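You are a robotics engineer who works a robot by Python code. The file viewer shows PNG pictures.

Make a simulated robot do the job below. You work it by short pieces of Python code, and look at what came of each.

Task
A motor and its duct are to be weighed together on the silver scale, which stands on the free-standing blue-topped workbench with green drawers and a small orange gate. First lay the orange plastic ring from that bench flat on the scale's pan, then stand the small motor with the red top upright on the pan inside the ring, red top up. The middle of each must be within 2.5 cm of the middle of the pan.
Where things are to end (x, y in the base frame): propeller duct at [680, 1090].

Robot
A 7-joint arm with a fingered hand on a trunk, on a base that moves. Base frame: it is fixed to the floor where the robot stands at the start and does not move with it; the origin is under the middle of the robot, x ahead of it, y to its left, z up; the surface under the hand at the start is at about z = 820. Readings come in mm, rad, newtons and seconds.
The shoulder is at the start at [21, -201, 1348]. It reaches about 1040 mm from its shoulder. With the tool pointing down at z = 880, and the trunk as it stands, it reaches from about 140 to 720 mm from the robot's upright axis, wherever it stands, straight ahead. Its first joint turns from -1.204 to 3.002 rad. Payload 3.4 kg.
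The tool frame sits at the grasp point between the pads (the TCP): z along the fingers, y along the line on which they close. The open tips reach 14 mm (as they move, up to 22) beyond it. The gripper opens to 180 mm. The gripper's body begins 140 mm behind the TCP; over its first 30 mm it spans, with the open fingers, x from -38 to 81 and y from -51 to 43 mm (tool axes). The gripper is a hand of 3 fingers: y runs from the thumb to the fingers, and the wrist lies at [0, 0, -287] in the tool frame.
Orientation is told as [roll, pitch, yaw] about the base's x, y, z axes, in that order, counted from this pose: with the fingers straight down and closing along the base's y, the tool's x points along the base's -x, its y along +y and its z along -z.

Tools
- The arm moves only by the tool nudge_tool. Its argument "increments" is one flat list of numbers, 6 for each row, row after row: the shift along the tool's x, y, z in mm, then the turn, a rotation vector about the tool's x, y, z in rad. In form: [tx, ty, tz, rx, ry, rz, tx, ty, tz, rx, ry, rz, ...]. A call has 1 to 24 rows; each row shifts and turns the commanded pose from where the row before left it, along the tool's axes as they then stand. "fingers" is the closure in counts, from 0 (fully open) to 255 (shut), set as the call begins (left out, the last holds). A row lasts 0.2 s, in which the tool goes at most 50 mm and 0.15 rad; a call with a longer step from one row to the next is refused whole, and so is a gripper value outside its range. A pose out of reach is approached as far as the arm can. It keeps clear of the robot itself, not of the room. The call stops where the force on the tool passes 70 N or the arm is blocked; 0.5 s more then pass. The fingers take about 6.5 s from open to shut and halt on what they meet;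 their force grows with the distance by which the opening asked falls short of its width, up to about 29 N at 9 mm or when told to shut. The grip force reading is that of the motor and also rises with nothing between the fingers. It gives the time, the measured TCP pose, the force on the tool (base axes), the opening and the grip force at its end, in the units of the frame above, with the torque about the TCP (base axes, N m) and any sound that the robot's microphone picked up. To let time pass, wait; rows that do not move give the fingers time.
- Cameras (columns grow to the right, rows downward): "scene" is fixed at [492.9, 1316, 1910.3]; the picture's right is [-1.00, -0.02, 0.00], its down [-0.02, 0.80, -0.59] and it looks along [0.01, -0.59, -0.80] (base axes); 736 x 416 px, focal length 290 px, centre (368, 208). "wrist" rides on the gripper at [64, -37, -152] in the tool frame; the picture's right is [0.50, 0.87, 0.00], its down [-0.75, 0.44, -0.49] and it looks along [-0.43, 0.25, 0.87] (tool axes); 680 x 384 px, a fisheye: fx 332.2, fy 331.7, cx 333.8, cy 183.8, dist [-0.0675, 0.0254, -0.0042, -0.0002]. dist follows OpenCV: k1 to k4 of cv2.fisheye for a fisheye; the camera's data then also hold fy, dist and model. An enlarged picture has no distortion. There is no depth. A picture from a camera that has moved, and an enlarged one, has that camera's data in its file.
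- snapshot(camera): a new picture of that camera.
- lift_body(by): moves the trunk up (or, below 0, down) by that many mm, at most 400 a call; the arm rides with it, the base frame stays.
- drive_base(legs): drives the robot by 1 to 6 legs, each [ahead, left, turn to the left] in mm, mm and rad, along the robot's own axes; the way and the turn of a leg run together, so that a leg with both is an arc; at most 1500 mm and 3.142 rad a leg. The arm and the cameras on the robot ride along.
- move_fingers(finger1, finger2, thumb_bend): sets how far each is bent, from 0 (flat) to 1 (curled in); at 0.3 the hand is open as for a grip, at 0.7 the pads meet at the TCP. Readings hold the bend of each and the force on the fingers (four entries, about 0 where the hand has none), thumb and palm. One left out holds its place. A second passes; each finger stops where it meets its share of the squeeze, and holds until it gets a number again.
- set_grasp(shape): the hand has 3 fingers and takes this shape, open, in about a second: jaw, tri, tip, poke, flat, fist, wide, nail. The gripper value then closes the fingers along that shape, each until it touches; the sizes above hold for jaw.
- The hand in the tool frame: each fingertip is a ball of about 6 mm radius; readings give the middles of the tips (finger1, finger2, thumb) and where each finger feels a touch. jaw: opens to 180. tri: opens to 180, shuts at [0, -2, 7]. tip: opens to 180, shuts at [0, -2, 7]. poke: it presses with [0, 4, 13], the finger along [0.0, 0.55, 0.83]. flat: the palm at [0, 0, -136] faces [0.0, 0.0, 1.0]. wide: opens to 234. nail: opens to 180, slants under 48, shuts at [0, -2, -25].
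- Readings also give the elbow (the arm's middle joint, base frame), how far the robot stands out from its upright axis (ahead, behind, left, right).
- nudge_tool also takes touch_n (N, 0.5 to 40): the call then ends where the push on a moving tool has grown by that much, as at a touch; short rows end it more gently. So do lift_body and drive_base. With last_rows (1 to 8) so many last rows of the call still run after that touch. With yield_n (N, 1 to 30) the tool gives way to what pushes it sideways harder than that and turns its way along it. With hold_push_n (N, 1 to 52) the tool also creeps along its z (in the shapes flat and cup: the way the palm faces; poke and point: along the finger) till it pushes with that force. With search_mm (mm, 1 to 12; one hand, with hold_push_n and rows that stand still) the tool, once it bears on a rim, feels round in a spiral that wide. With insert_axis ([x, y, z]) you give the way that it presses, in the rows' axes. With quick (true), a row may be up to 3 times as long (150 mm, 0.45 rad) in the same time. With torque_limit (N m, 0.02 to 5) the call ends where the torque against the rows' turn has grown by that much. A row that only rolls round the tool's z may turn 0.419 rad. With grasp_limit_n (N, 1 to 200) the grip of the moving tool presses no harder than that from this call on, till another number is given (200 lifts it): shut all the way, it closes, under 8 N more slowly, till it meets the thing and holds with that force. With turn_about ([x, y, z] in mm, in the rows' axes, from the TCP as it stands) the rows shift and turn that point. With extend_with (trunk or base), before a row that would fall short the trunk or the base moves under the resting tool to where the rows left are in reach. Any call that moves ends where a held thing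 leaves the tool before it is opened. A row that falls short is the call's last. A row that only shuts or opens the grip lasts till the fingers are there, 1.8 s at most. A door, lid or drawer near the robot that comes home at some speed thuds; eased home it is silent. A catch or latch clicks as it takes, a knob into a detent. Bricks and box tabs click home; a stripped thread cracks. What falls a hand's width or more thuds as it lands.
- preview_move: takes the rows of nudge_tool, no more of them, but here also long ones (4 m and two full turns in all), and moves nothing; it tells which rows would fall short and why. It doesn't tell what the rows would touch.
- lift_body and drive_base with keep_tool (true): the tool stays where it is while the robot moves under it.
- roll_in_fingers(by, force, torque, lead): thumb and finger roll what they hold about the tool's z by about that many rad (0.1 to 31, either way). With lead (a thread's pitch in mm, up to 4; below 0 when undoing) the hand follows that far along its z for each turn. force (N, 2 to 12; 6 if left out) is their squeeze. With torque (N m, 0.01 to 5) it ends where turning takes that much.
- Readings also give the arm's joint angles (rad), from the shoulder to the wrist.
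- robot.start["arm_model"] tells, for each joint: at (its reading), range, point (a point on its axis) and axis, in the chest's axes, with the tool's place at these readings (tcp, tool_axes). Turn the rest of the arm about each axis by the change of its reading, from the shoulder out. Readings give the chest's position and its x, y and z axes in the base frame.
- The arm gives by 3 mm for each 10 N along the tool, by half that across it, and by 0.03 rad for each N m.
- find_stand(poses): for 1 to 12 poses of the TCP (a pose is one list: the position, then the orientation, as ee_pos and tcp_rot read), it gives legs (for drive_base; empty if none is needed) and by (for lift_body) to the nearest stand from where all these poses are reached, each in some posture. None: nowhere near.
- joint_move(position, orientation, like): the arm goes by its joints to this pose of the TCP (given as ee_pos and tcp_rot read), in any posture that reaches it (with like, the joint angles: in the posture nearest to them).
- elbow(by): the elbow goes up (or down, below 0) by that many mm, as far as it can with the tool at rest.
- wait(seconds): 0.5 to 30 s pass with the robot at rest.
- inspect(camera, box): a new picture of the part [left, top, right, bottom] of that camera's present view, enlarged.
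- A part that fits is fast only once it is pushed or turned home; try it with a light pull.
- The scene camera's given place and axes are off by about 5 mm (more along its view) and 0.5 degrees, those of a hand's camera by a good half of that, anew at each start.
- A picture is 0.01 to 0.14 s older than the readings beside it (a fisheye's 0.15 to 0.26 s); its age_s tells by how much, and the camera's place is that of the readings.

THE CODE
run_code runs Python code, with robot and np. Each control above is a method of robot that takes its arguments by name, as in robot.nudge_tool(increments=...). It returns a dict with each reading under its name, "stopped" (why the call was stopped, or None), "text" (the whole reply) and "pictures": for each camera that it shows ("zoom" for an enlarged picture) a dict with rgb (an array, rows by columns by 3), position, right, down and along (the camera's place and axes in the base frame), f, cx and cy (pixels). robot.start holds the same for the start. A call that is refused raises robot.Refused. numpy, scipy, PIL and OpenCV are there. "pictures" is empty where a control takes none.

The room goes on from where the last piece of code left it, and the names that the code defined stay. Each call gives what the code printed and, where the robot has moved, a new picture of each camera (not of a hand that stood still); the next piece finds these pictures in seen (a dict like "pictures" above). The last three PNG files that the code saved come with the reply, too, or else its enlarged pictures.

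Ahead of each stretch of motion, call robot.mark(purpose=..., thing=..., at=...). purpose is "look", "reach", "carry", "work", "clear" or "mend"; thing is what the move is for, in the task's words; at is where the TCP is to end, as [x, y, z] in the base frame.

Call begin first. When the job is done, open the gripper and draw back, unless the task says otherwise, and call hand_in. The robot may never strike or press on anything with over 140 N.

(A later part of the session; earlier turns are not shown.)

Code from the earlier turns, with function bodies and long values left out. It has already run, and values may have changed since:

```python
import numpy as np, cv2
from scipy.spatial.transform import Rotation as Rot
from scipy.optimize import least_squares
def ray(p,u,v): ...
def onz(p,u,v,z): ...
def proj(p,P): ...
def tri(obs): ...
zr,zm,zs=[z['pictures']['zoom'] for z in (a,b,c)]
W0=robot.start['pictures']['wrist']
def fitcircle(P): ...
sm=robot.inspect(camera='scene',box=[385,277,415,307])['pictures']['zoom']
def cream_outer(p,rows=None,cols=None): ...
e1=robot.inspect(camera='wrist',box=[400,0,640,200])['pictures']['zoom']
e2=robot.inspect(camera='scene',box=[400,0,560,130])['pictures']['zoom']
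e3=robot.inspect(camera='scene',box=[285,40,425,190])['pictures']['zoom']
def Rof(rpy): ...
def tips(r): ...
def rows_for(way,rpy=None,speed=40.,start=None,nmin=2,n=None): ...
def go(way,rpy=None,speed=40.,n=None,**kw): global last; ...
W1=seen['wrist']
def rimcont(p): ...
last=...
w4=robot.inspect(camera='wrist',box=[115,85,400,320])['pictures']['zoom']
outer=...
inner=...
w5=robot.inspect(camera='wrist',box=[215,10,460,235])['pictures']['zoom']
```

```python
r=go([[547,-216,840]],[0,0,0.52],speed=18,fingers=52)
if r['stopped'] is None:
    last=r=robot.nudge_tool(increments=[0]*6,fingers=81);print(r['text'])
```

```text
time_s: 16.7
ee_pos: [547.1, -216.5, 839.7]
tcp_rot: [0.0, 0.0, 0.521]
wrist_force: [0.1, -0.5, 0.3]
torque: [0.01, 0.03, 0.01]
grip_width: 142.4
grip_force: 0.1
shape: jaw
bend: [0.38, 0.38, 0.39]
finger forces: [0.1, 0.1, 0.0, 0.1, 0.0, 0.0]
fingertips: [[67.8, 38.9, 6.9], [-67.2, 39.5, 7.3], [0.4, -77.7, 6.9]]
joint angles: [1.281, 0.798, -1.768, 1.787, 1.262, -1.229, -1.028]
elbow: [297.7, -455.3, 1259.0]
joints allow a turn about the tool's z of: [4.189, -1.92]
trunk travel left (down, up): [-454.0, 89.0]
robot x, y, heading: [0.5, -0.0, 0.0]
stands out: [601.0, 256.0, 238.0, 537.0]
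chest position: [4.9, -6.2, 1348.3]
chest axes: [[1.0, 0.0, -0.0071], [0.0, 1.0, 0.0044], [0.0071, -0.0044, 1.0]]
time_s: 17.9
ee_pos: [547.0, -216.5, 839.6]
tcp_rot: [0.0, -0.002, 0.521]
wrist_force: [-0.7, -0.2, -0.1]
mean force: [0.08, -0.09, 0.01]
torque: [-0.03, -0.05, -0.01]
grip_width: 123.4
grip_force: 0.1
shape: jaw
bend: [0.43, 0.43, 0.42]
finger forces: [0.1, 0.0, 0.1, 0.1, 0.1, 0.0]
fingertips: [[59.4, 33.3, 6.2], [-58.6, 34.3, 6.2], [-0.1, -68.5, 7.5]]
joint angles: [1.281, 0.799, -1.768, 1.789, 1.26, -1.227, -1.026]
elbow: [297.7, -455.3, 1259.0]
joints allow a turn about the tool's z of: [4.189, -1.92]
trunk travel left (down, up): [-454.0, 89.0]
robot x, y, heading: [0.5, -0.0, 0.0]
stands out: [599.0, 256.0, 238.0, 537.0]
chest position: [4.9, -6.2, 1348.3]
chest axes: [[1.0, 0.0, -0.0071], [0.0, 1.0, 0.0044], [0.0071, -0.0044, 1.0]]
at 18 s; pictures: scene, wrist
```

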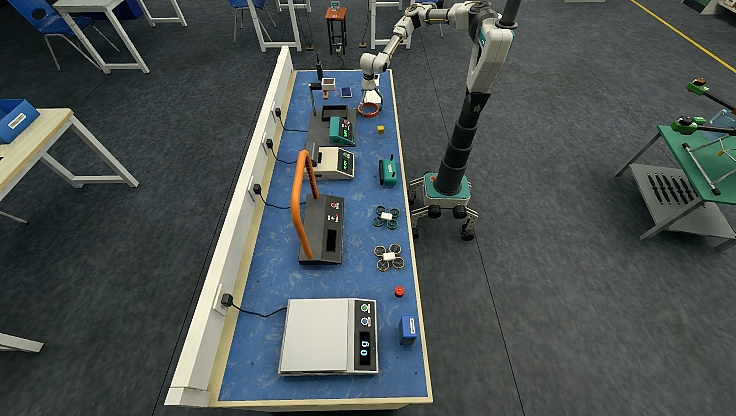

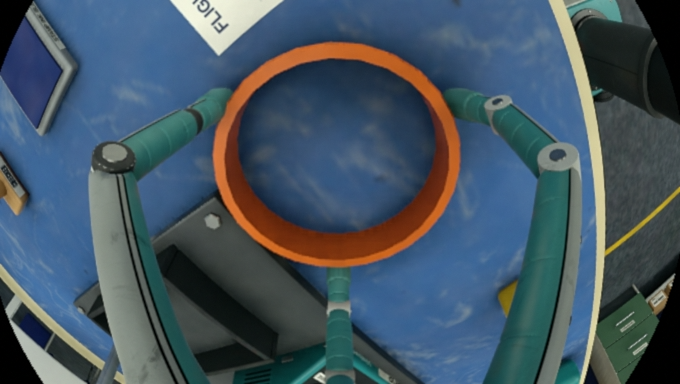

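```python
w6=robot.inspect(camera='wrist',box=[185,20,490,290])['pictures']['zoom']
for cc in rimcont(w6):print(fitcircle(np.array([onz(w6,u,v,846) for u,v in cc[:,0]])))
last=r=robot.nudge_tool(increments=[0]*6,fingers=88);print(r['text'])
w7=robot.inspect(camera='wrist',box=[185,20,490,290])['pictures']['zoom']
for cc in rimcont(w7):print(fitcircle(np.array([onz(w7,u,v,846) for u,v in cc[:,0]])))
```

```text
(array([ 547.85 , -213.564]), np.float64(59.81756986471779), np.float64(2.3795392406940237))
(array([ 542.101, -225.789]), np.float64(49.10451997907836), np.float64(3.0877379668277363))
time_s: 18.8
ee_pos: [547.0, -216.4, 839.6]
tcp_rot: [0.0, -0.002, 0.521]
wrist_force: [0.2, 0.1, 0.0]
mean force: [-0.26, -0.24, 0.17]
torque: [0.02, 0.01, 0.0]
grip_width: 117.6
grip_force: 0.0
shape: jaw
bend: [0.44, 0.44, 0.44]
finger forces: [0.0, 0.3, 0.1, 0.0, 0.4, 0.1]
fingertips: [[57.8, 33.0, 7.1], [-57.3, 32.6, 7.9], [0.8, -66.1, 6.7]]
touch: [-, -, [-1.4, -60.0, 6.8]]
joint angles: [1.281, 0.799, -1.768, 1.789, 1.26, -1.227, -1.026]
elbow: [297.7, -455.3, 1259.0]
joints allow a turn about the tool's z of: [4.189, -1.92]
trunk travel left (down, up): [-454.0, 89.0]
robot x, y, heading: [0.5, -0.0, 0.0]
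stands out: [599.0, 256.0, 238.0, 537.0]
chest position: [4.9, -6.2, 1348.3]
chest axes: [[1.0, 0.0, -0.0071], [0.0, 1.0, 0.0044], [0.0071, -0.0044, 1.0]]
(array([ 547.758, -213.221]), np.float64(59.94632025885959), np.float64(2.460718111888631))
(array([ 542.966, -221.146]), np.float64(52.90981313270441), np.float64(3.1152835322435624))
at 19 s; pictures: scene, wrist, 033_zoom.png, 035_zoom.png
```

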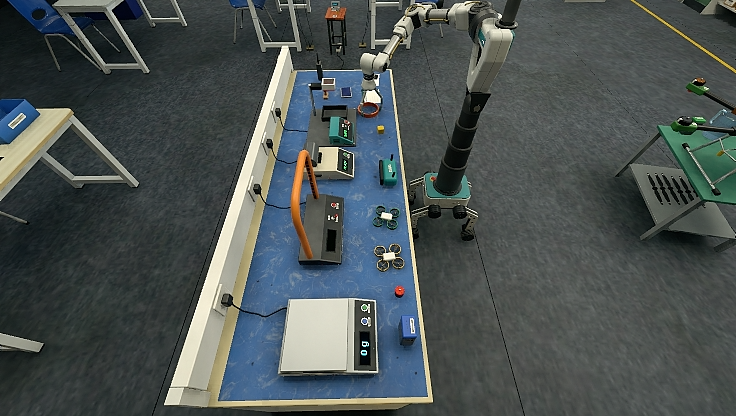

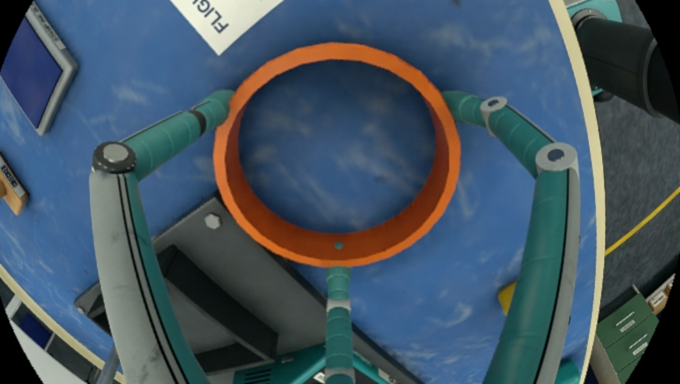

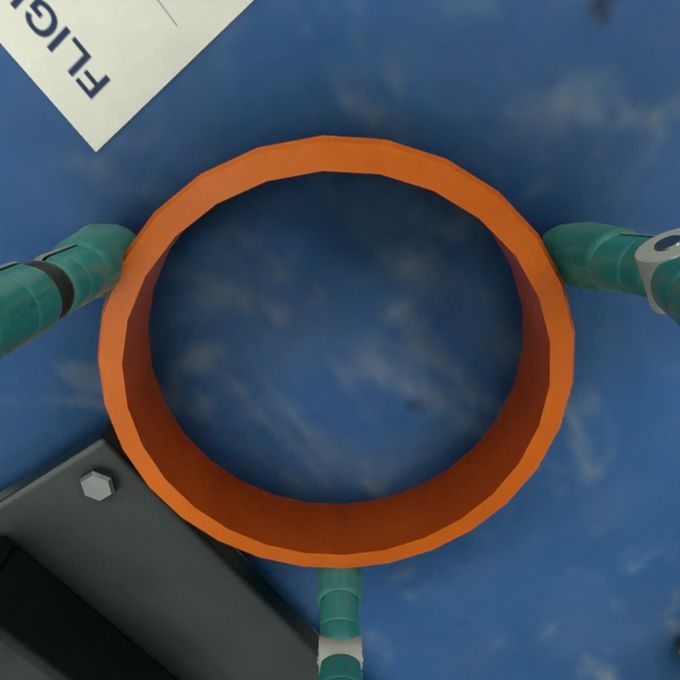

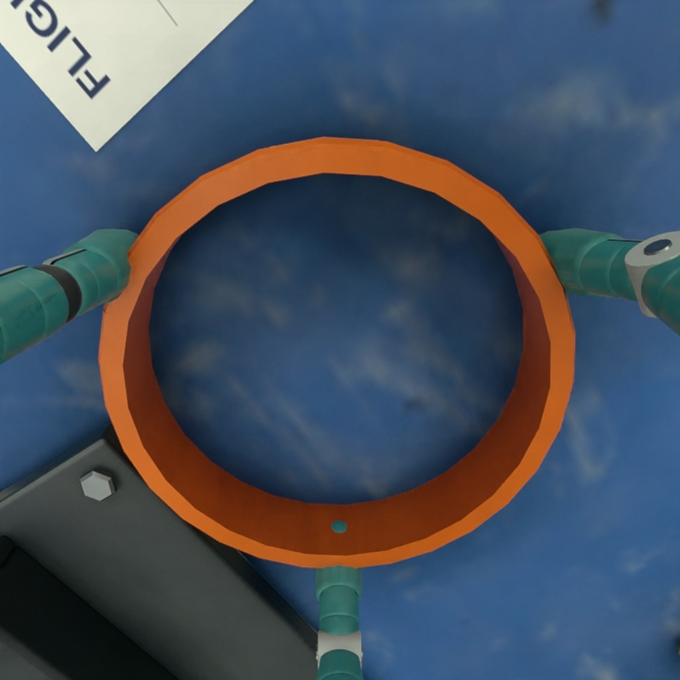

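```python
last=r=robot.nudge_tool(increments=[0]*6,fingers=93);print(r['text'])
w8=robot.inspect(camera='wrist',box=[185,20,490,290])['pictures']['zoom']
s8=robot.inspect(camera='scene',box=[345,75,405,135])['pictures']['zoom']
```

```text
time_s: 19.9
ee_pos: [547.0, -216.5, 839.5]
tcp_rot: [0.0, -0.002, 0.521]
wrist_force: [-0.9, -0.6, -0.4]
mean force: [0.0, -0.24, 0.09]
torque: [-0.01, 0.02, -0.02]
grip_width: 113.1
grip_force: 0.8
shape: jaw
bend: [0.45, 0.44, 0.46]
finger forces: [1.7, 2.4, 0.0, 0.0, 2.2, 0.0]
fingertips: [[55.8, 32.7, 6.8], [-55.4, 33.4, 7.2], [-0.1, -64.1, 7.3]]
touch: [[49.8, 30.8, 7.1], [-51.4, 29.5, 7.0], [-1.2, -58.2, 7.1]]
joint angles: [1.281, 0.799, -1.768, 1.789, 1.26, -1.227, -1.026]
elbow: [297.7, -455.3, 1259.0]
joints allow a turn about the tool's z of: [4.189, -1.92]
trunk travel left (down, up): [-454.0, 89.0]
robot x, y, heading: [0.5, -0.0, 0.0]
stands out: [599.0, 256.0, 238.0, 537.0]
chest position: [4.9, -6.2, 1348.3]
chest axes: [[1.0, 0.0, -0.0071], [0.0, 1.0, 0.0044], [0.0071, -0.0044, 1.0]]
at 20 s; pictures: scene, wrist, 038_zoom.png, 039_zoom.png
```

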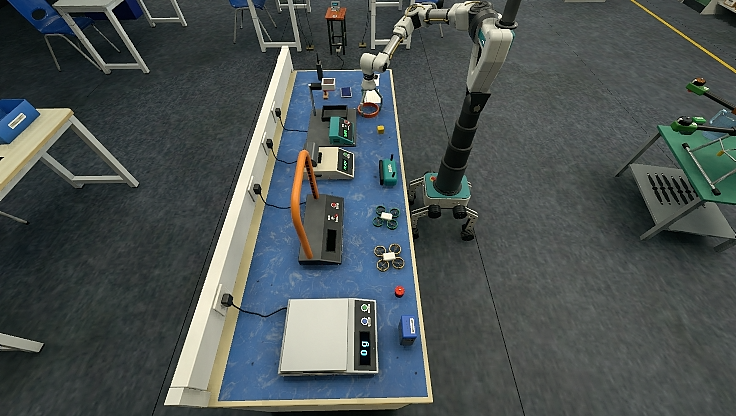

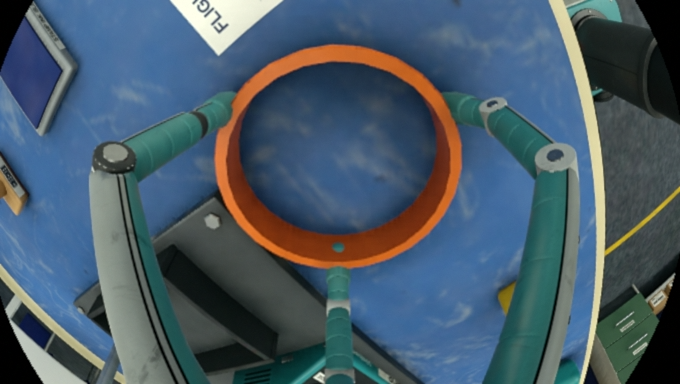

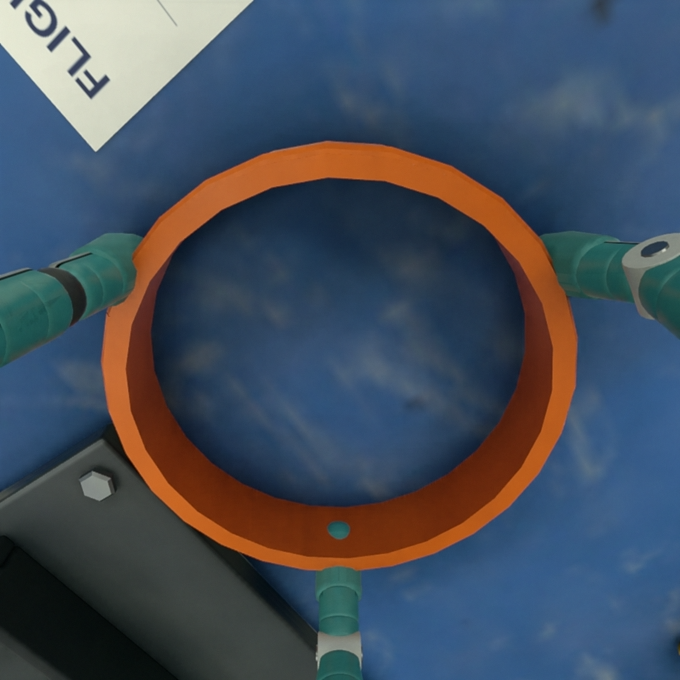

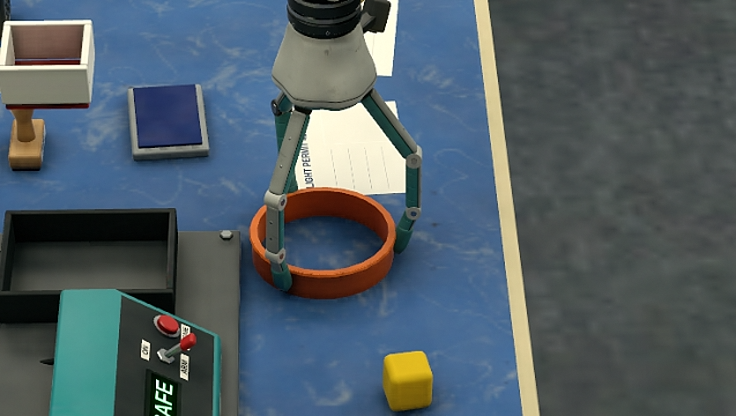

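```python
print('footprint in e1',proj(e1,[[230,950,0],[230,1420,0],[-280,1420,0],[-280,950,0]]))
for tgt in ([705,-90,1000],[705,-90,905],[725,-70,905]):
    print(tgt,robot.preview_move(increments=rows_for([[520,-200,1010],tgt],[0,0,0.52]))['text'])
robot.mark(purpose='carry',thing='orange plastic ring',at=[680,1090,907])
r=go([[547,-216,930],[530,-190,1020]],[0,0,0.52],speed=28)
```

```text
footprint in e1 [[280.833 591.685]
 [343.476 638.176]
 [457.581 543.926]
 [394.739 479.526]]
[705, -90, 1000] every row is in reach
fingertips at the last pose, as now bent (base frame): [[642.0, -89.0, 992.0], [738.0, -33.0, 992.0], [737.0, -145.0, 992.0]]
[705, -90, 905] every row is in reach
fingertips at the last pose, as now bent (base frame): [[642.0, -89.0, 898.0], [738.0, -33.0, 898.0], [737.0, -145.0, 898.0]]
[725, -70, 905] every row is in reach
fingertips at the last pose, as now bent (base frame): [[662.0, -69.0, 898.0], [758.0, -13.0, 898.0], [757.0, -125.0, 898.0]]
time_s: 22.6
ee_pos: [529.8, -189.4, 1020.6]
tcp_rot: [0.004, 0.0, 0.519]
wrist_force: [0.5, -0.1, 0.7]
torque: [0.02, 0.0, 0.03]
grip_width: 114.2
grip_force: 1.8
shape: jaw
bend: [0.45, 0.44, 0.45]
finger forces: [3.8, 4.5, 0.1, 0.0, 3.7, 0.1]
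fingertips: [[54.1, 32.1, 8.7], [-55.4, 33.4, 7.2], [0.0, -63.7, 6.9]]
touch: [[50.0, 31.0, 7.5], [-52.5, 30.7, 6.9], [-0.7, -58.2, 6.4]]
joint angles: [1.543, 0.859, -1.639, 2.025, 1.51, -1.499, -0.923]
elbow: [296.6, -473.2, 1337.9]
joints allow a turn about the tool's z of: [3.84, -1.92]
trunk travel left (down, up): [-454.0, 89.0]
robot x, y, heading: [0.5, -0.0, 0.0]
stands out: [580.0, 256.0, 238.0, 547.0]
chest position: [4.8, -6.2, 1348.2]
chest axes: [[1.0, 0.0, -0.0071], [0.0, 1.0, 0.0044], [0.0071, -0.0044, 1.0]]
at 23 s; pictures: scene, wrist
```

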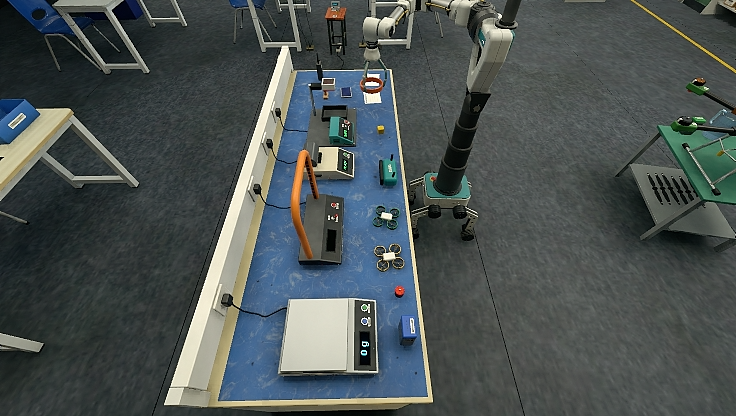

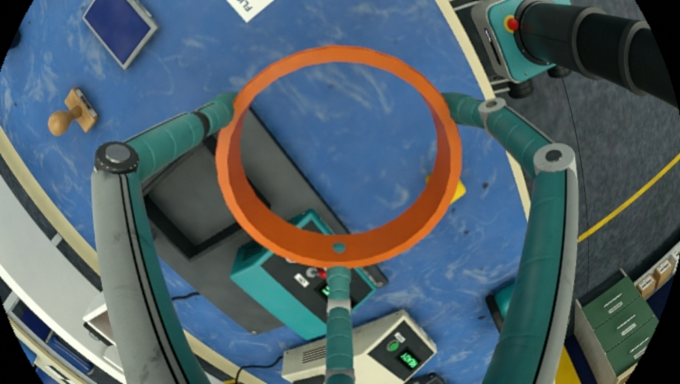

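```python
robot.mark(purpose='carry',thing='orange plastic ring',at=[680,1090,907])
last=r=robot.drive_base(legs=[[-30,1170,0]]);print(r['text'])
```

```text
time_s: 28.4
ee_pos: [511.9, 964.4, 1019.7]
tcp_rot: [0.002, 0.002, 0.483]
wrist_force: [0.0, -0.9, 0.1]
torque: [-0.01, -0.01, 0.0]
grip_width: 114.8
grip_force: 1.8
shape: jaw
bend: [0.44, 0.44, 0.45]
finger forces: [1.2, 1.8, 0.0, 0.0, 1.1, 0.0]
fingertips: [[54.9, 32.1, 7.2], [-57.1, 33.7, 6.8], [0.0, -63.7, 6.9]]
touch: [[49.6, 30.7, 7.3], [-53.5, 30.8, 6.9], [-0.8, -58.7, 6.6]]
joint angles: [1.543, 0.866, -1.639, 2.025, 1.511, -1.497, -0.929]
elbow: [266.5, 690.2, 1337.5]
trunk travel left (down, up): [-454.0, 88.0]
robot x, y, heading: [-9.5, 1174.1, -0.037]
stands out: [581.0, 258.0, 252.0, 545.0]
chest position: [-3.6, 1170.8, 1348.3]
chest axes: [[0.9993, -0.038, -0.007], [0.038, 0.9993, 0.0012], [0.0069, -0.0014, 1.0]]
at 28 s; pictures: scene, wrist
```

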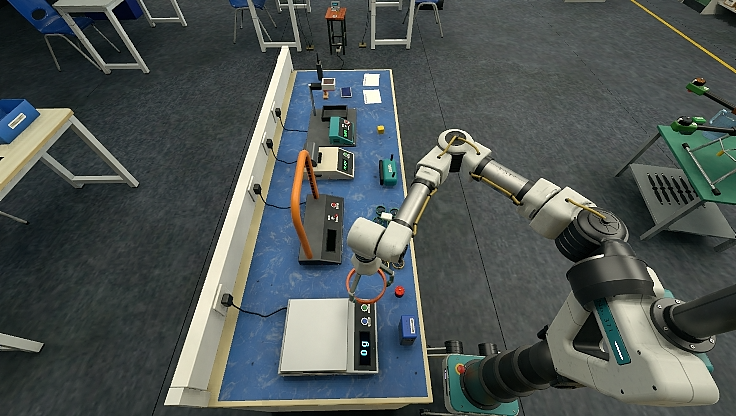

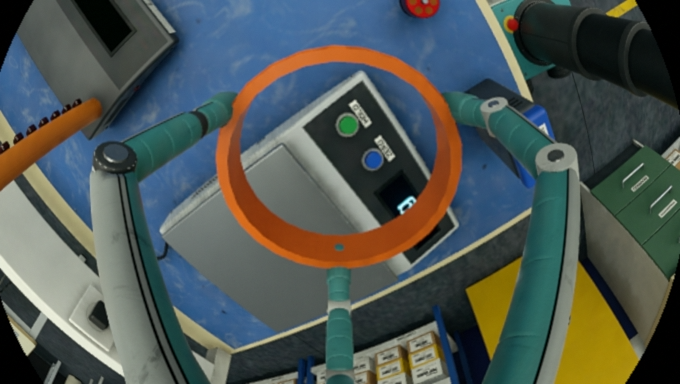

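```python
W4=seen['wrist']
p1=robot.inspect(camera='wrist',box=[145,110,425,370])['pictures']['zoom']
p2=robot.inspect(camera='wrist',box=[385,0,455,50])['pictures']['zoom']
p3=robot.inspect(camera='scene',box=[330,255,420,325])['pictures']['zoom']
print(proj(p3,tips(last)))
```

```text
[[424.74  190.846]
 [236.808 285.342]
 [257.435  84.586]]
at 28 s; pictures: 048_zoom.png, 049_zoom.png, 050_zoom.png
```

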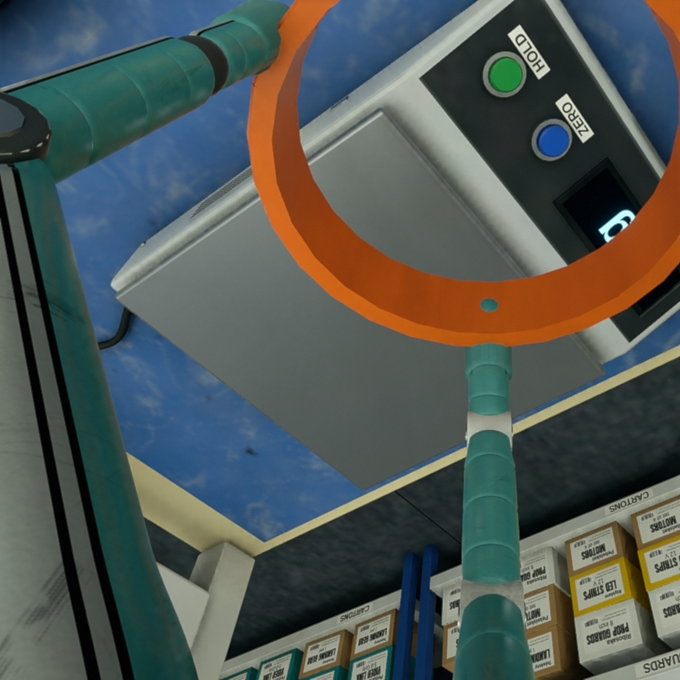

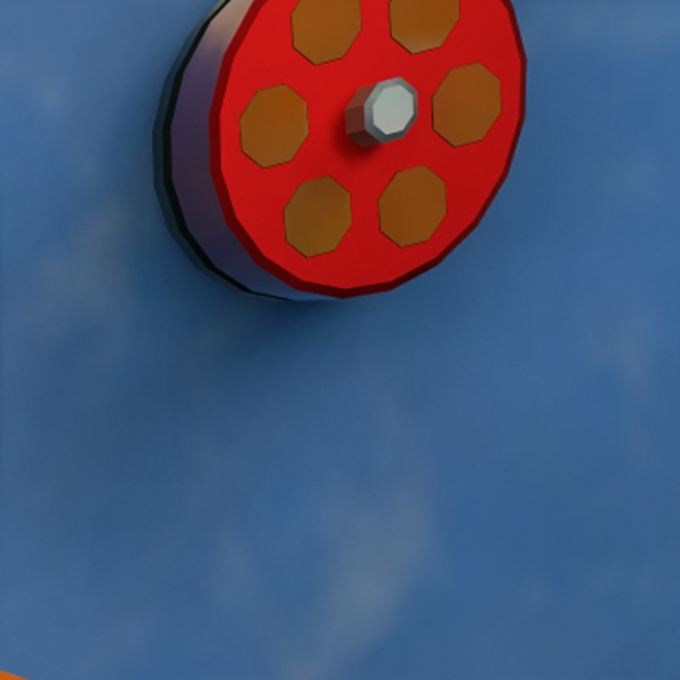

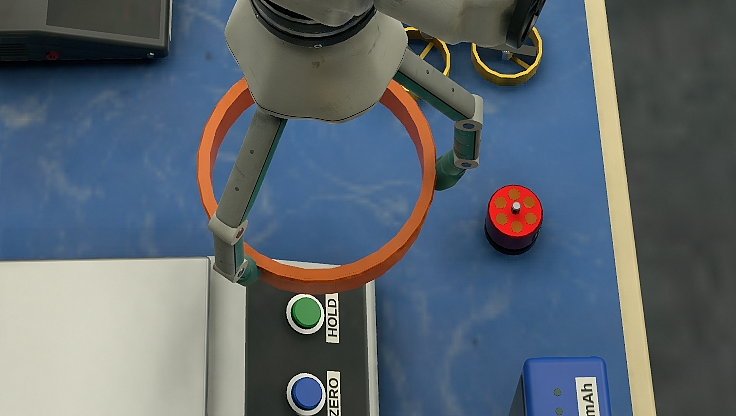

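```python
def corr(p,x):
    q=dict(p);Rm=Rot.from_rotvec(x[:3]).as_matrix()
    for k in('right','down','along'):q[k]=Rm@p[k]
    q['position']=p['position']+x[3:6];return q
T=tips(last);ringc=np.array(last['ee_pos'])+[0.5,1.5,6.5]
obs=[(p3,ringc,(317,163)),(p3,T[0],(443,178)),(zr,np.array([481,-178,846]),(366,187)),(e2,np.array([429.7,-197.2,1194]),(86,163))]
def res(x):
    o=[]
    for p,X,uv in obs:
        q=corr(p,x);o+=list((proj(q,X)[0]-uv)/p['f']*np.linalg.norm(X-p['position'])/2)
    return np.r_[o,x[:3]/.009,x[3:]/6]
xs=least_squares(res,np.zeros(6)).x;print(xs,res(xs))
zs_=corr(zs,xs)
C=[]
for a_,b_ in [((117,297),(218,73)),((382,111),(437,69)),((605,373),(431,341)),((364,490),(181,344))]:
    X,e=tri([(p1,*a_),(zs_,*b_)]);C.append(X);print(X,e)
print('pan',np.mean(C,0))
sm_=corr(sm,xs)
print('motor top',tri([(p2,370,118),(sm_,366,186)]),'shaft',tri([(p2,393,108),(sm_,368,176)]))
for z in (850,855,860):print(z,onz(p2,370,118,z),onz(sm_,366,186,z),np.linalg.norm(onz(sm_,302,186,z)-onz(sm_,430,186,z)),fitcircle(np.array([onz(p2,u,v,z) for u,v in [(210,140),(345,297),(526,70),(470,228),(250,255)]])))
print('foot',onz(sm_,357,291,820))
```

```text
[ 0.003 -0.003  0.012  1.111  4.011 -1.324] [ 1.112  0.028 -0.942  0.342 -0.112 -0.162 -0.108  0.007  0.288 -0.341
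  1.294  0.185  0.669 -0.221]
[782.772 985.632 887.963] [np.float64(3.800828866213194), np.float64(3.8008288662131093)]
[577.642 974.402 893.557] [np.float64(2.1527671794965677), np.float64(2.152767179496732)]
[ 566.385 1196.567  888.633] [np.float64(1.4294911136588224), np.float64(1.4294911136589192)]
[ 769.197 1207.393  889.232] [np.float64(3.0191898477585606), np.float64(3.019189847758295)]
pan [ 673.999 1090.999  889.846]
motor top (array([394.89 , 929.614, 868.787]), [np.float64(0.9723392899547345), np.float64(0.9723392899549278)]) shaft (array([394.715, 929.478, 875.97 ]), [np.float64(0.7005145587085512), np.float64(0.7005145587085958)])
850 [390.905 931.665 850.   ] [392.168 922.161 850.   ] 34.58680299262959 (array([391.143, 931.253]), np.float64(17.337823515770932), np.float64(0.1258394683650022))
855 [392.218 931.199 855.   ] [392.649 924.039 855.   ] 34.42349993220719 (array([392.453, 930.793]), np.float64(17.068016115915352), np.float64(0.12388118220933411))
860 [393.531 930.732 860.   ] [393.129 925.918 860.   ] 34.26019687178473 (array([393.762, 930.333]), np.float64(16.798208716020465), np.float64(0.1219228960537839))
foot [392.601 940.511 820.   ]
at 28 s; pictures: none, as the robot has not moved
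```

```python
robot.mark(purpose='carry',thing='orange plastic ring',at=[677,1089,908])
r=go([[677,1089,1000],[677,1089,924]],[0,0,0.483],speed=34)
if r['stopped'] is None:
    last=r=robot.nudge_tool(increments=[0,0,3,0,0,0]*3+[0,0,2,0,0,0]*7,touch_n=2);print(r['text'])
p4=robot.inspect(camera='scene',box=[260,280,400,390])['pictures']['zoom']
```

```text
time_s: 31.3
ee_pos: [678.3, 1087.0, 923.9]
tcp_rot: [0.002, -0.003, 0.484]
wrist_force: [-0.3, -0.1, -0.2]
torque: [-0.02, 0.01, 0.02]
grip_width: 114.8
grip_force: 1.4
shape: jaw
bend: [0.44, 0.44, 0.45]
finger forces: [1.1, 1.6, 0.0, 0.1, 1.1, 0.1]
fingertips: [[54.9, 32.1, 7.2], [-57.1, 33.7, 6.8], [0.0, -63.7, 6.9]]
touch: [[49.9, 30.6, 6.6], [-53.3, 31.0, 7.0], [-1.2, -57.6, 7.8]]
joint angles: [1.408, 0.274, -1.653, 1.178, 1.466, -1.391, -1.173]
elbow: [374.4, 881.1, 1279.3]
joints allow a turn about the tool's z of: [4.189, -1.745]
trunk travel left (down, up): [-454.0, 88.0]
robot x, y, heading: [-9.5, 1173.6, -0.037]
stands out: [741.0, 258.0, 251.0, 353.0]
chest position: [-1.8, 1168.0, 1345.9]
chest axes: [[0.9992, -0.0379, -0.0082], [0.0379, 0.9993, 0.0027], [0.0081, -0.003, 1.0]]
time_s: 33.7
ee_pos: [679.0, 1086.9, 902.4]
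tcp_rot: [0.002, -0.005, 0.484]
wrist_force: [0.4, 0.1, 1.0]
torque: [0.02, 0.04, 0.03]
grip_width: 114.7
grip_force: 1.5
shape: jaw
bend: [0.44, 0.43, 0.45]
finger forces: [1.2, 1.8, 0.1, 0.1, 0.8, 0.0]
fingertips: [[54.1, 32.9, 6.9], [-57.1, 33.7, 6.8], [0.0, -63.7, 6.9]]
touch: [[50.2, 31.4, 7.2], [-53.0, 30.7, 7.0], [-0.9, -58.1, 6.9]]
joint angles: [1.382, 0.258, -1.676, 1.14, 1.459, -1.349, -1.187]
elbow: [374.5, 891.1, 1273.4]
joints allow a turn about the tool's z of: [4.189, -1.745]
trunk travel left (down, up): [-454.0, 88.0]
robot x, y, heading: [-9.5, 1173.6, -0.037]
stands out: [741.0, 258.0, 251.0, 348.0]
chest position: [-2.1, 1166.6, 1348.4]
chest axes: [[0.9993, -0.0379, -0.0077], [0.0379, 0.9993, 0.0026], [0.0076, -0.0028, 1.0]]
at 34 s; pictures: scene, wrist, 053_zoom.png
```

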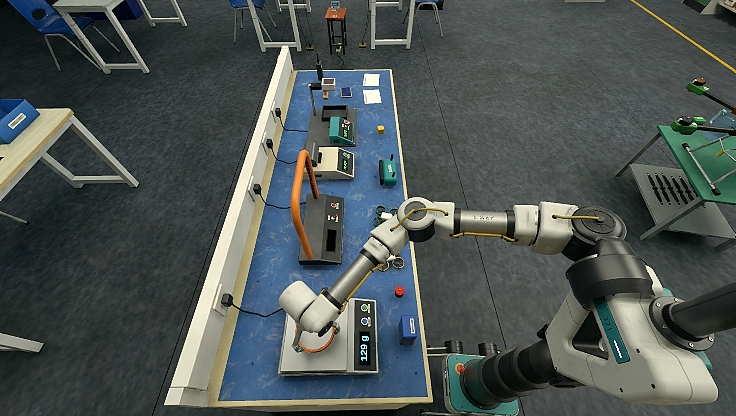

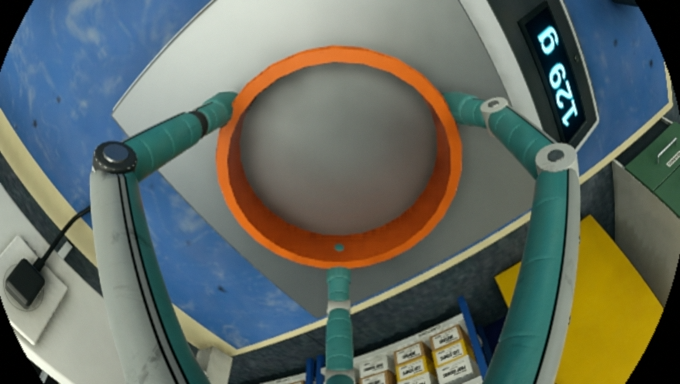

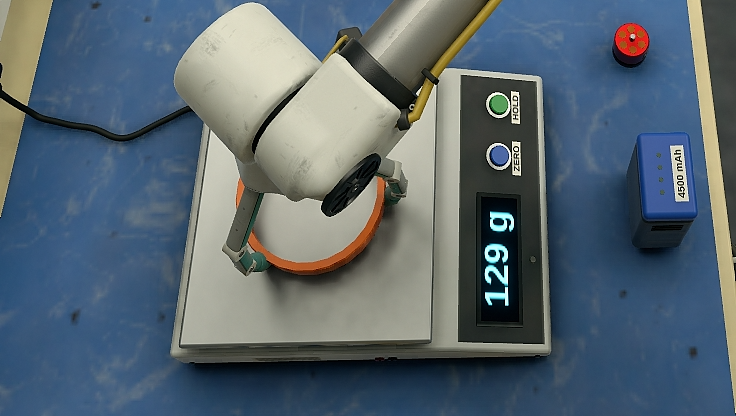

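```python
robot.mark(purpose='clear',thing='orange plastic ring',at=[679,1087,945])
last=r=robot.nudge_tool(increments=[0]*18+[0,0,-5,0,0,0, 0,0,-12,0,0,0, 0,0,-15,0,0,0, 0,0,-11,0,0,0],fingers=62);print(r['text'])
robot.mark(purpose='reach',thing='small motor with the red top',at=[394,930,855])
r=go([[620,1055,985],[394,930,985],[394,930,905]],[0,0,0.484],speed=42,fingers=165)
m1=robot.inspect(camera='wrist',box=[270,60,400,190])['pictures']['zoom']
p5=robot.inspect(camera='scene',box=[260,280,400,390])['pictures']['zoom']
```

```text
time_s: 36.5
ee_pos: [676.2, 1088.0, 943.2]
tcp_rot: [0.002, -0.005, 0.484]
wrist_force: [0.1, -0.4, 0.9]
torque: [0.06, -0.02, 0.02]
grip_width: 136.0
grip_force: 0.0
shape: jaw
bend: [0.4, 0.4, 0.4]
finger forces: [0.1, 0.0, 0.0, 0.1, 0.1, 0.0]
fingertips: [[64.3, 37.0, 7.3], [-64.7, 36.9, 7.7], [-0.2, -74.2, 7.2]]
joint angles: [1.428, 0.286, -1.644, 1.206, 1.473, -1.41, -1.159]
elbow: [376.8, 878.0, 1289.7]
joints allow a turn about the tool's z of: [4.189, -1.745]
trunk travel left (down, up): [-454.0, 88.0]
robot x, y, heading: [-9.5, 1173.6, -0.037]
stands out: [741.0, 258.0, 251.0, 357.0]
chest position: [-1.9, 1166.5, 1348.4]
chest axes: [[0.9993, -0.0379, -0.0078], [0.0379, 0.9993, 0.0027], [0.0077, -0.003, 1.0]]
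time_s: 39.7
ee_pos: [394.7, 928.1, 908.1]
tcp_rot: [-0.002, 0.009, 0.485]
wrist_force: [0.6, 0.3, 0.2]
torque: [0.01, 0.02, -0.02]
grip_width: 64.3
grip_force: 0.1
shape: jaw
bend: [0.56, 0.56, 0.56]
finger forces: [0.1, 0.1, 0.0, 0.0, 0.0, 0.0]
fingertips: [[33.4, 19.6, 6.5], [-33.4, 18.8, 7.4], [0.3, -38.6, 7.2]]
joint angles: [1.337, 1.072, -1.792, 2.307, 1.19, -1.347, -0.798]
elbow: [198.7, 639.0, 1290.9]
joints allow a turn about the tool's z of: [3.84, -2.269]
trunk travel left (down, up): [-454.0, 88.0]
robot x, y, heading: [-9.6, 1173.6, -0.037]
stands out: [461.0, 258.0, 251.0, 602.0]
chest position: [-5.3, 1165.4, 1346.8]
chest axes: [[0.9993, -0.0381, -0.0064], [0.0381, 0.9993, 0.0049], [0.0062, -0.0051, 1.0]]
at 40 s; pictures: scene, wrist, 057_zoom.png, 058_zoom.png
```

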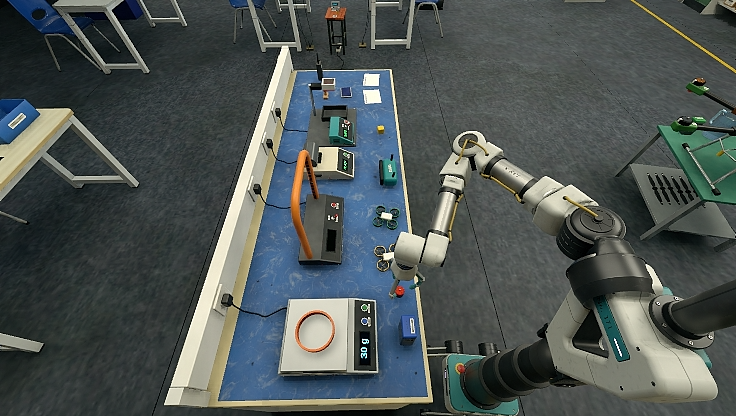

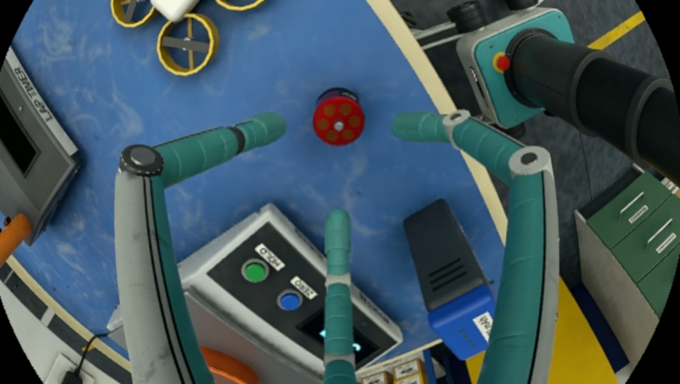

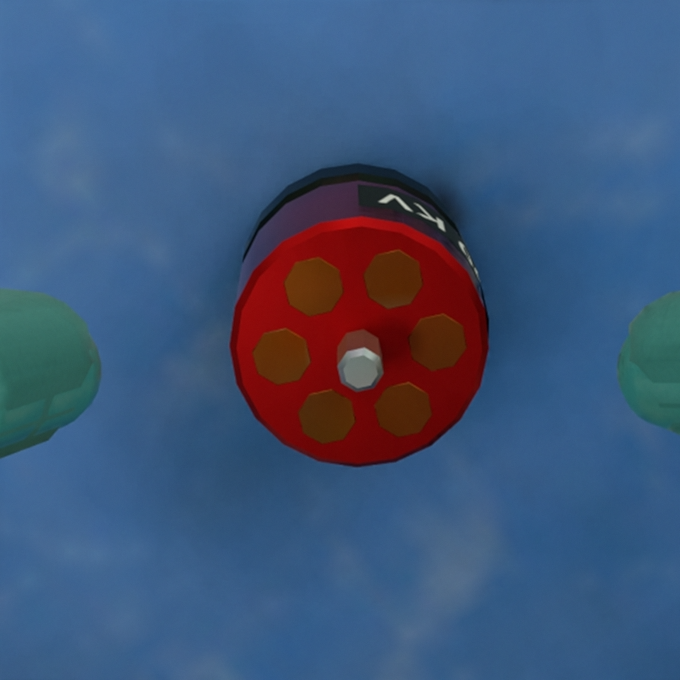

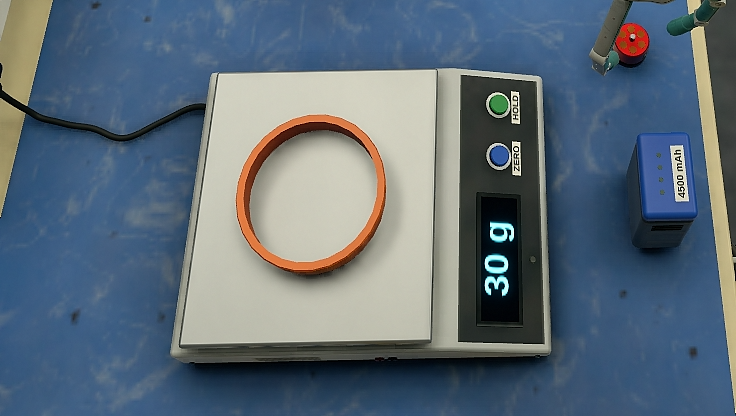

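```python
p5_=corr(p5,xs)
pc=np.mean([onz(p5_,u,v,883) for u,v in [(218,73),(437,69),(431,341),(181,344)]],0);print('pan',pc)
print('ring',fitcircle(np.array([onz(p5_,u,v,909) for u,v in [(236,202),(386,182),(318,114),(305,269),(258,141),(364,241)]])))
print('motor top',tri([(p2,370,118),(m1,360,347)]),'shaft',tri([(p2,393,108),(m1,360,370)]))
for z in (850,855,860,865):print(z,fitcircle(np.array([onz(m1,u,v,z) for u,v in [(231,345),(488,340),(360,466),(360,224)]])))
print('foot',onz(m1,360,163,820),onz(m1,360,181,826))
```

```text
pan [ 677.266 1087.793  883.   ]
ring (array([ 679.232, 1086.475]), np.float64(64.30191741256111), np.float64(0.6094932202915034))
motor top (array([391.081, 930.89 , 848.947]), [np.float64(0.9644246240336452), np.float64(0.9644246240338978)]) shaft (array([391.157, 930.55 , 858.761]), [np.float64(0.8660342449811392), np.float64(0.8660342449809706)])
850 (array([391.524, 929.931]), np.float64(17.137375436842785), np.float64(0.20625685699871965))
855 (array([390.704, 928.455]), np.float64(16.728953715260772), np.float64(0.20134129796635766))
860 (array([389.883, 926.979]), np.float64(16.320531993684096), np.float64(0.19642573893399307))
865 (array([389.063, 925.503]), np.float64(15.912110272131454), np.float64(0.19151017990157884))
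foot [381.48  914.866 820.   ] [382.202 915.835 826.   ]
at 40 s; pictures: none, as the robot has not moved
```

```python
W5=seen['wrist']
f1=robot.inspect(camera='wrist',box=[380,80,570,220])['pictures']['zoom']
Rt=Rof(last['tcp_rot']);pt=np.array(last['ee_pos'])
def onfinger(p,u,v,ang=30):
    e=Rt@np.array([np.cos(np.radians(ang)),np.sin(np.radians(ang)),0]);n=np.cross(e,Rt[:,2])
    d=ray(p,u,v);X=p['position']+d*((pt-p['position'])@n)/(d@n)
    return np.array([(X-pt)@e,(X-pt)@Rt[:,2]])
for uv in [(404,126),(456,130),(530,178)]:print(uv,onfinger(W5,*uv))
print(proj(W5,tips(last)),proj(f1,tips(last)))
f2=robot.inspect(camera='scene',box=[380,255,440,310])['pictures']['zoom']
print(proj(corr(f2,xs),tips(last)))
```

```text
(404, 126) [39.112 -2.297]
(456, 130) [ 57.423 -30.573]
(530, 178) [ 65.64 -78.68]
[[400.232 120.979]
 [333.271 214.16 ]
 [268.265 119.978]] [[  54.873  293.093]
 [-119.641  534.196]
 [-289.141  290.474]]
[[377.608 246.561]
 [252.946 306.551]
 [256.771 171.3  ]]
at 40 s; pictures: 060_zoom.png, 061_zoom.png
```

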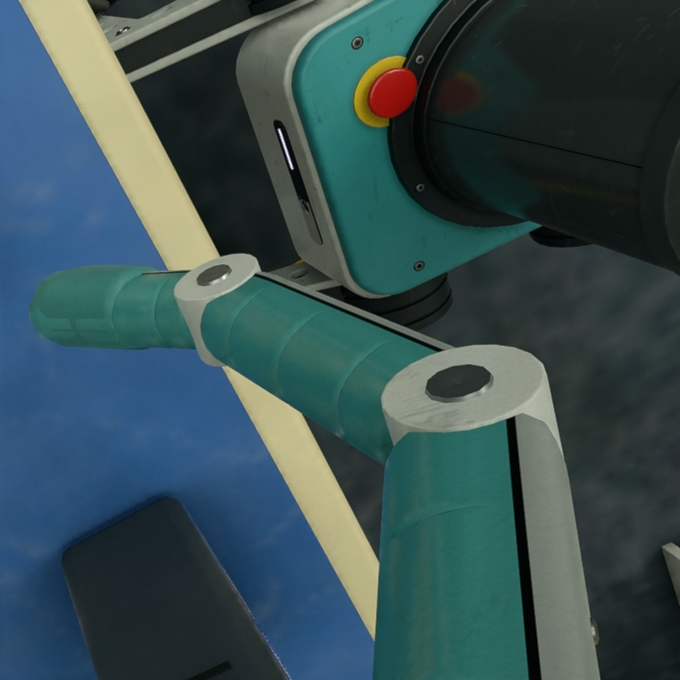

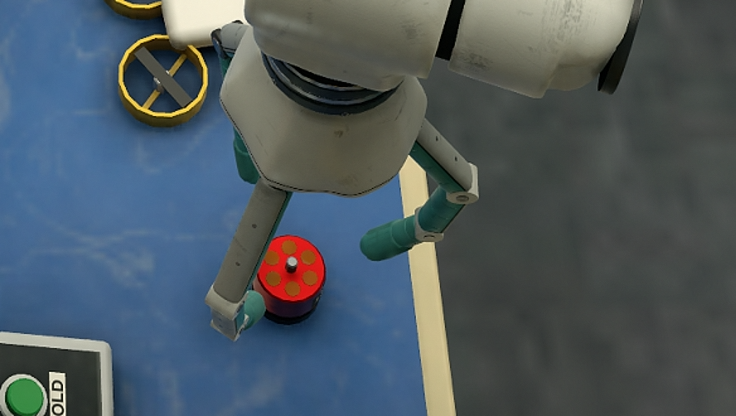

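```python
robot.mark(purpose='reach',thing='small motor with the red top',at=[391,930,846])
r=go([[391.5,930,847]],[0,0,0.484],speed=22,fingers=180)
if r['stopped'] is None and np.hypot(r['ee_pos'][0]-391,r['ee_pos'][1]-930)<3:
    last=r=robot.nudge_tool(increments=[0]*6,fingers=216);print(r['text'])
m2=robot.inspect(camera='wrist',box=[265,85,405,225])['pictures']['zoom']
```

```text
time_s: 41.4
ee_pos: [391.3, 933.5, 844.6]
tcp_rot: [0.001, -0.007, 0.483]
wrist_force: [-0.1, 0.5, -0.1]
torque: [0.01, 0.03, -0.03]
grip_width: 53.0
grip_force: 0.1
shape: jaw
bend: [0.58, 0.58, 0.58]
finger forces: [0.1, 0.0, 0.1, 0.1, 0.0, 0.0]
fingertips: [[27.5, 15.2, 7.0], [-28.4, 16.6, 7.3], [-0.2, -32.0, 6.9]]
joint angles: [1.213, 1.033, -1.84, 2.231, 1.037, -1.246, -0.777]
elbow: [198.9, 647.3, 1263.4]
joints allow a turn about the tool's z of: [3.84, -2.269]
trunk travel left (down, up): [-454.0, 88.0]
robot x, y, heading: [-9.5, 1173.6, -0.037]
stands out: [454.0, 258.0, 251.0, 595.0]
chest position: [-5.4, 1165.4, 1346.8]
chest axes: [[0.9993, -0.0379, -0.0063], [0.038, 0.9993, 0.0049], [0.0061, -0.0051, 1.0]]
at 41 s; pictures: scene, wrist, 063_zoom.png
```

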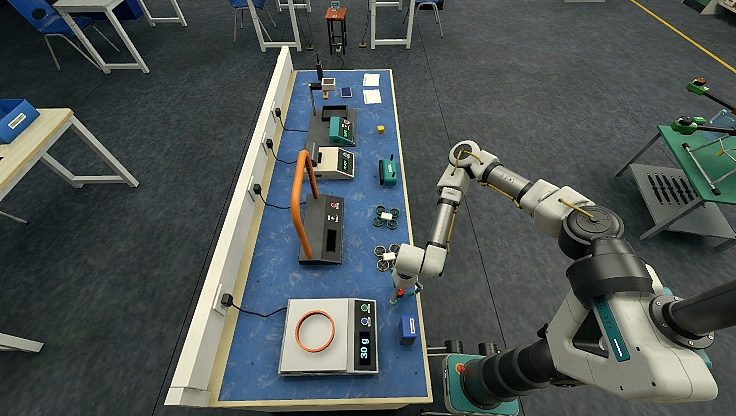

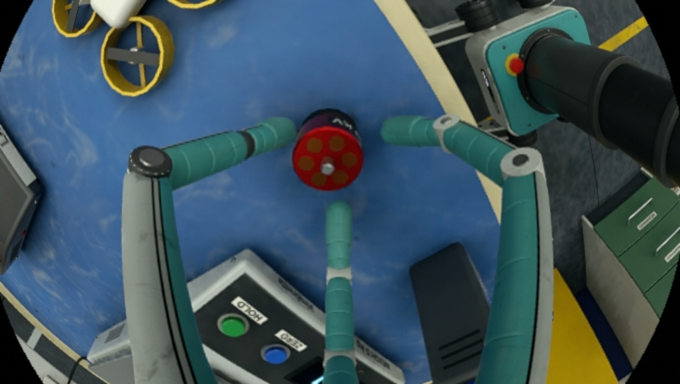

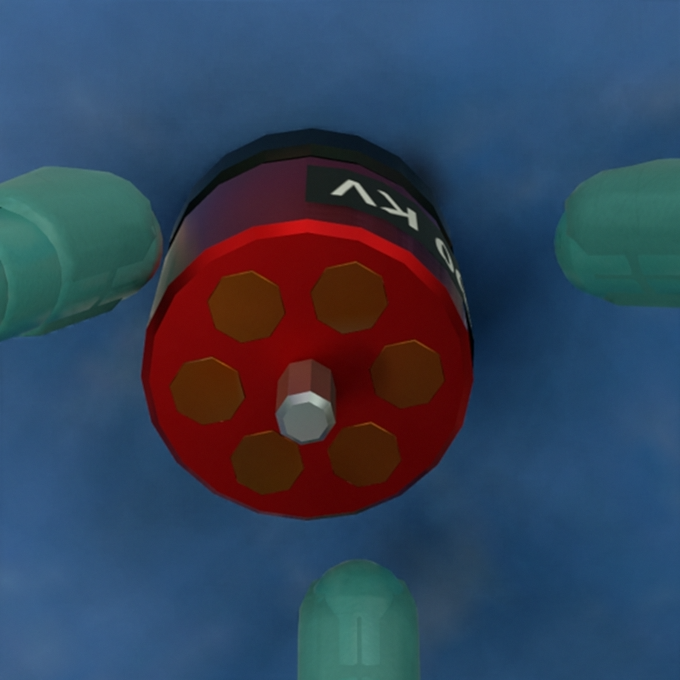

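```python
mc=onz(m2,307,383,851);print(mc,tri([(m2,307,383),(m1,360,347),(p2,370,118)]))
d=Rof(last['tcp_rot']).T@(mc-np.array(last['ee_pos']));print(d)
dx,dy=float(np.clip(d[0],-3,3)),float(np.clip(d[1],-5,5))
last=r=robot.nudge_tool(increments=[dx,dy,-1,0,0,0]+[0]*30,fingers=216);print(r['text'])
m3=robot.inspect(camera='wrist',box=[265,85,405,225])['pictures']['zoom']
```

```text
[391.558 929.371 851.   ] (array([391.404, 930.496, 849.596]), [np.float64(0.7788339097594621), np.float64(0.6787676346037439), np.float64(1.3250043144445958)])
[ 1.645 -3.77  -6.415]
time_s: 43.3
ee_pos: [391.8, 928.4, 845.5]
tcp_rot: [0.001, -0.002, 0.48]
wrist_force: [-0.1, -0.2, -0.1]
mean force: [-0.12, 0.18, -0.05]
torque: [-0.02, 0.01, 0.01]
grip_width: 36.3
grip_force: 25.6
shape: jaw
bend: [0.64, 0.64, 0.62]
finger forces: [21.1, 20.7, 0.1, 0.0, 21.3, 0.0]
fingertips: [[18.5, 11.4, 5.7], [-16.7, 10.3, 6.1], [-0.4, -19.4, 5.2]]
touch: [[15.5, 8.7, 5.6], [-13.9, 8.4, 6.4], [-0.1, -17.0, 5.3]]
joint angles: [1.216, 1.042, -1.836, 2.229, 1.047, -1.248, -0.791]
elbow: [198.3, 646.6, 1263.0]
joints allow a turn about the tool's z of: [3.84, -2.269]
trunk travel left (down, up): [-454.0, 88.0]
robot x, y, heading: [-9.5, 1173.6, -0.037]
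stands out: [453.0, 258.0, 251.0, 597.0]
chest position: [-5.2, 1165.5, 1346.7]
chest axes: [[0.9993, -0.0379, -0.0065], [0.038, 0.9993, 0.0048], [0.0063, -0.0051, 1.0]]
at 43 s; pictures: scene, wrist, 066_zoom.png
```

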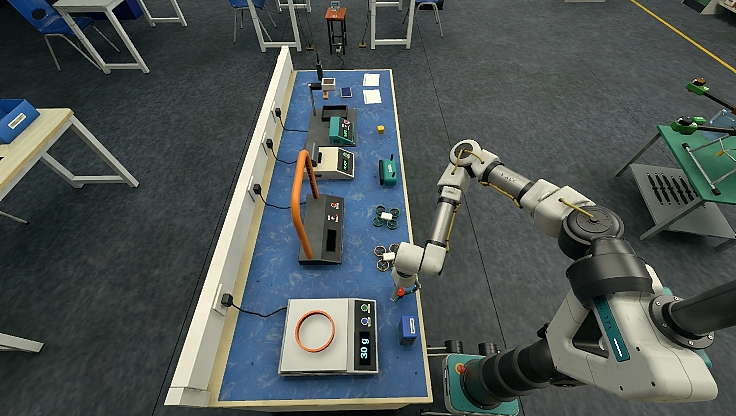

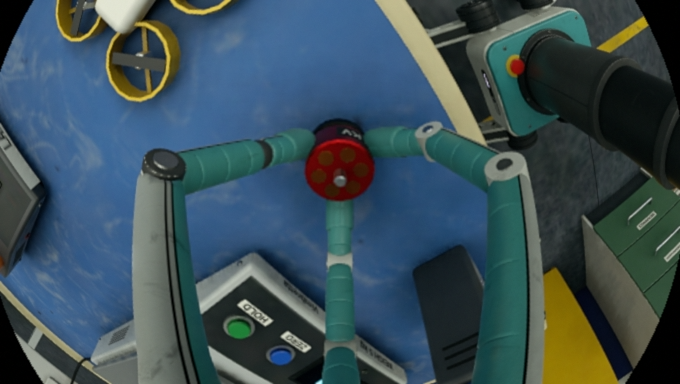

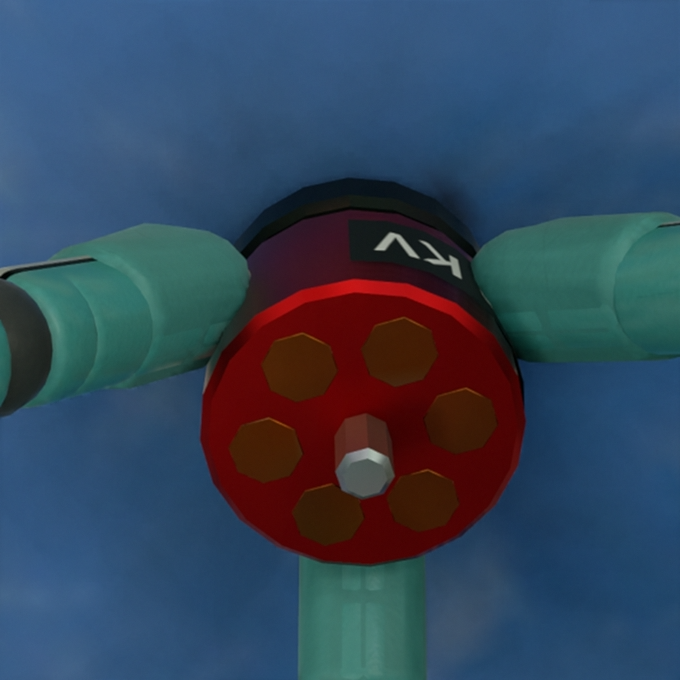

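```python
robot.mark(purpose='carry',thing='small motor with the red top',at=[678,1088,908])
r=go([[392,929,995],[677,1088,995],[677,1088,921]],[0,0,0.483],speed=40)
if r['stopped'] is None and r['grip_force']>3:
    dz=r['ee_pos'][2]-906
    last=r=robot.nudge_tool(increments=[0,0,(dz-7)/3,0,0,0]*3+[0,0,1,0,0,0]*8,touch_n=2);print(r['text'])
p6=robot.inspect(camera='scene',box=[260,280,400,390])['pictures']['zoom']
```

```text
time_s: 47.7
ee_pos: [678.1, 1087.0, 921.4]
tcp_rot: [0.001, -0.002, 0.48]
wrist_force: [0.1, -0.3, 0.0]
torque: [-0.01, 0.02, -0.01]
grip_width: 36.3
grip_force: 28.0
shape: jaw
bend: [0.64, 0.64, 0.62]
finger forces: [24.7, 24.3, 0.1, 0.0, 24.5, 0.0]
fingertips: [[17.5, 10.4, 6.5], [-16.8, 11.4, 4.4], [-0.4, -19.4, 5.2]]
touch: [[14.5, 8.8, 7.0], [-14.5, 8.9, 5.3], [0.6, -17.0, 4.6]]
joint angles: [1.414, 0.276, -1.672, 1.182, 1.475, -1.374, -1.166]
elbow: [370.7, 881.3, 1284.6]
joints allow a turn about the tool's z of: [4.189, -1.745]
trunk travel left (down, up): [-454.0, 88.0]
robot x, y, heading: [-9.5, 1173.6, -0.037]
stands out: [739.0, 258.0, 251.0, 355.0]
chest position: [-1.5, 1167.8, 1347.5]
chest axes: [[0.9992, -0.0379, -0.0082], [0.0379, 0.9993, 0.0027], [0.0081, -0.003, 1.0]]
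time_s: 51.1
ee_pos: [677.2, 1089.6, 908.4]
tcp_rot: [0.001, -0.002, 0.48]
wrist_force: [-0.3, -0.1, -0.1]
torque: [0.04, 0.0, -0.03]
grip_width: 36.3
grip_force: 28.0
shape: jaw
bend: [0.64, 0.65, 0.62]
finger forces: [24.7, 24.5, 0.0, 0.0, 24.9, 0.0]
fingertips: [[17.5, 10.4, 6.5], [-16.1, 10.1, 4.9], [-0.4, -19.4, 5.2]]
touch: [[14.8, 8.7, 5.8], [-14.3, 8.5, 4.7], [0.1, -16.8, 5.3]]
joint angles: [1.393, 0.262, -1.674, 1.155, 1.464, -1.358, -1.176]
elbow: [375.0, 886.9, 1276.9]
joints allow a turn about the tool's z of: [4.189, -1.745]
trunk travel left (down, up): [-453.0, 89.0]
robot x, y, heading: [-9.6, 1173.6, -0.037]
stands out: [740.0, 258.0, 251.0, 350.0]
chest position: [-1.9, 1167.8, 1347.5]
chest axes: [[0.9992, -0.0379, -0.008], [0.038, 0.9993, 0.0027], [0.0079, -0.003, 1.0]]
stopped in row 11: the force on the tool changed by as much as was asked; the commanded pose now lies on the row's line, as far along as the tool got
at 51 s; pictures: scene, wrist, 070_zoom.png
```

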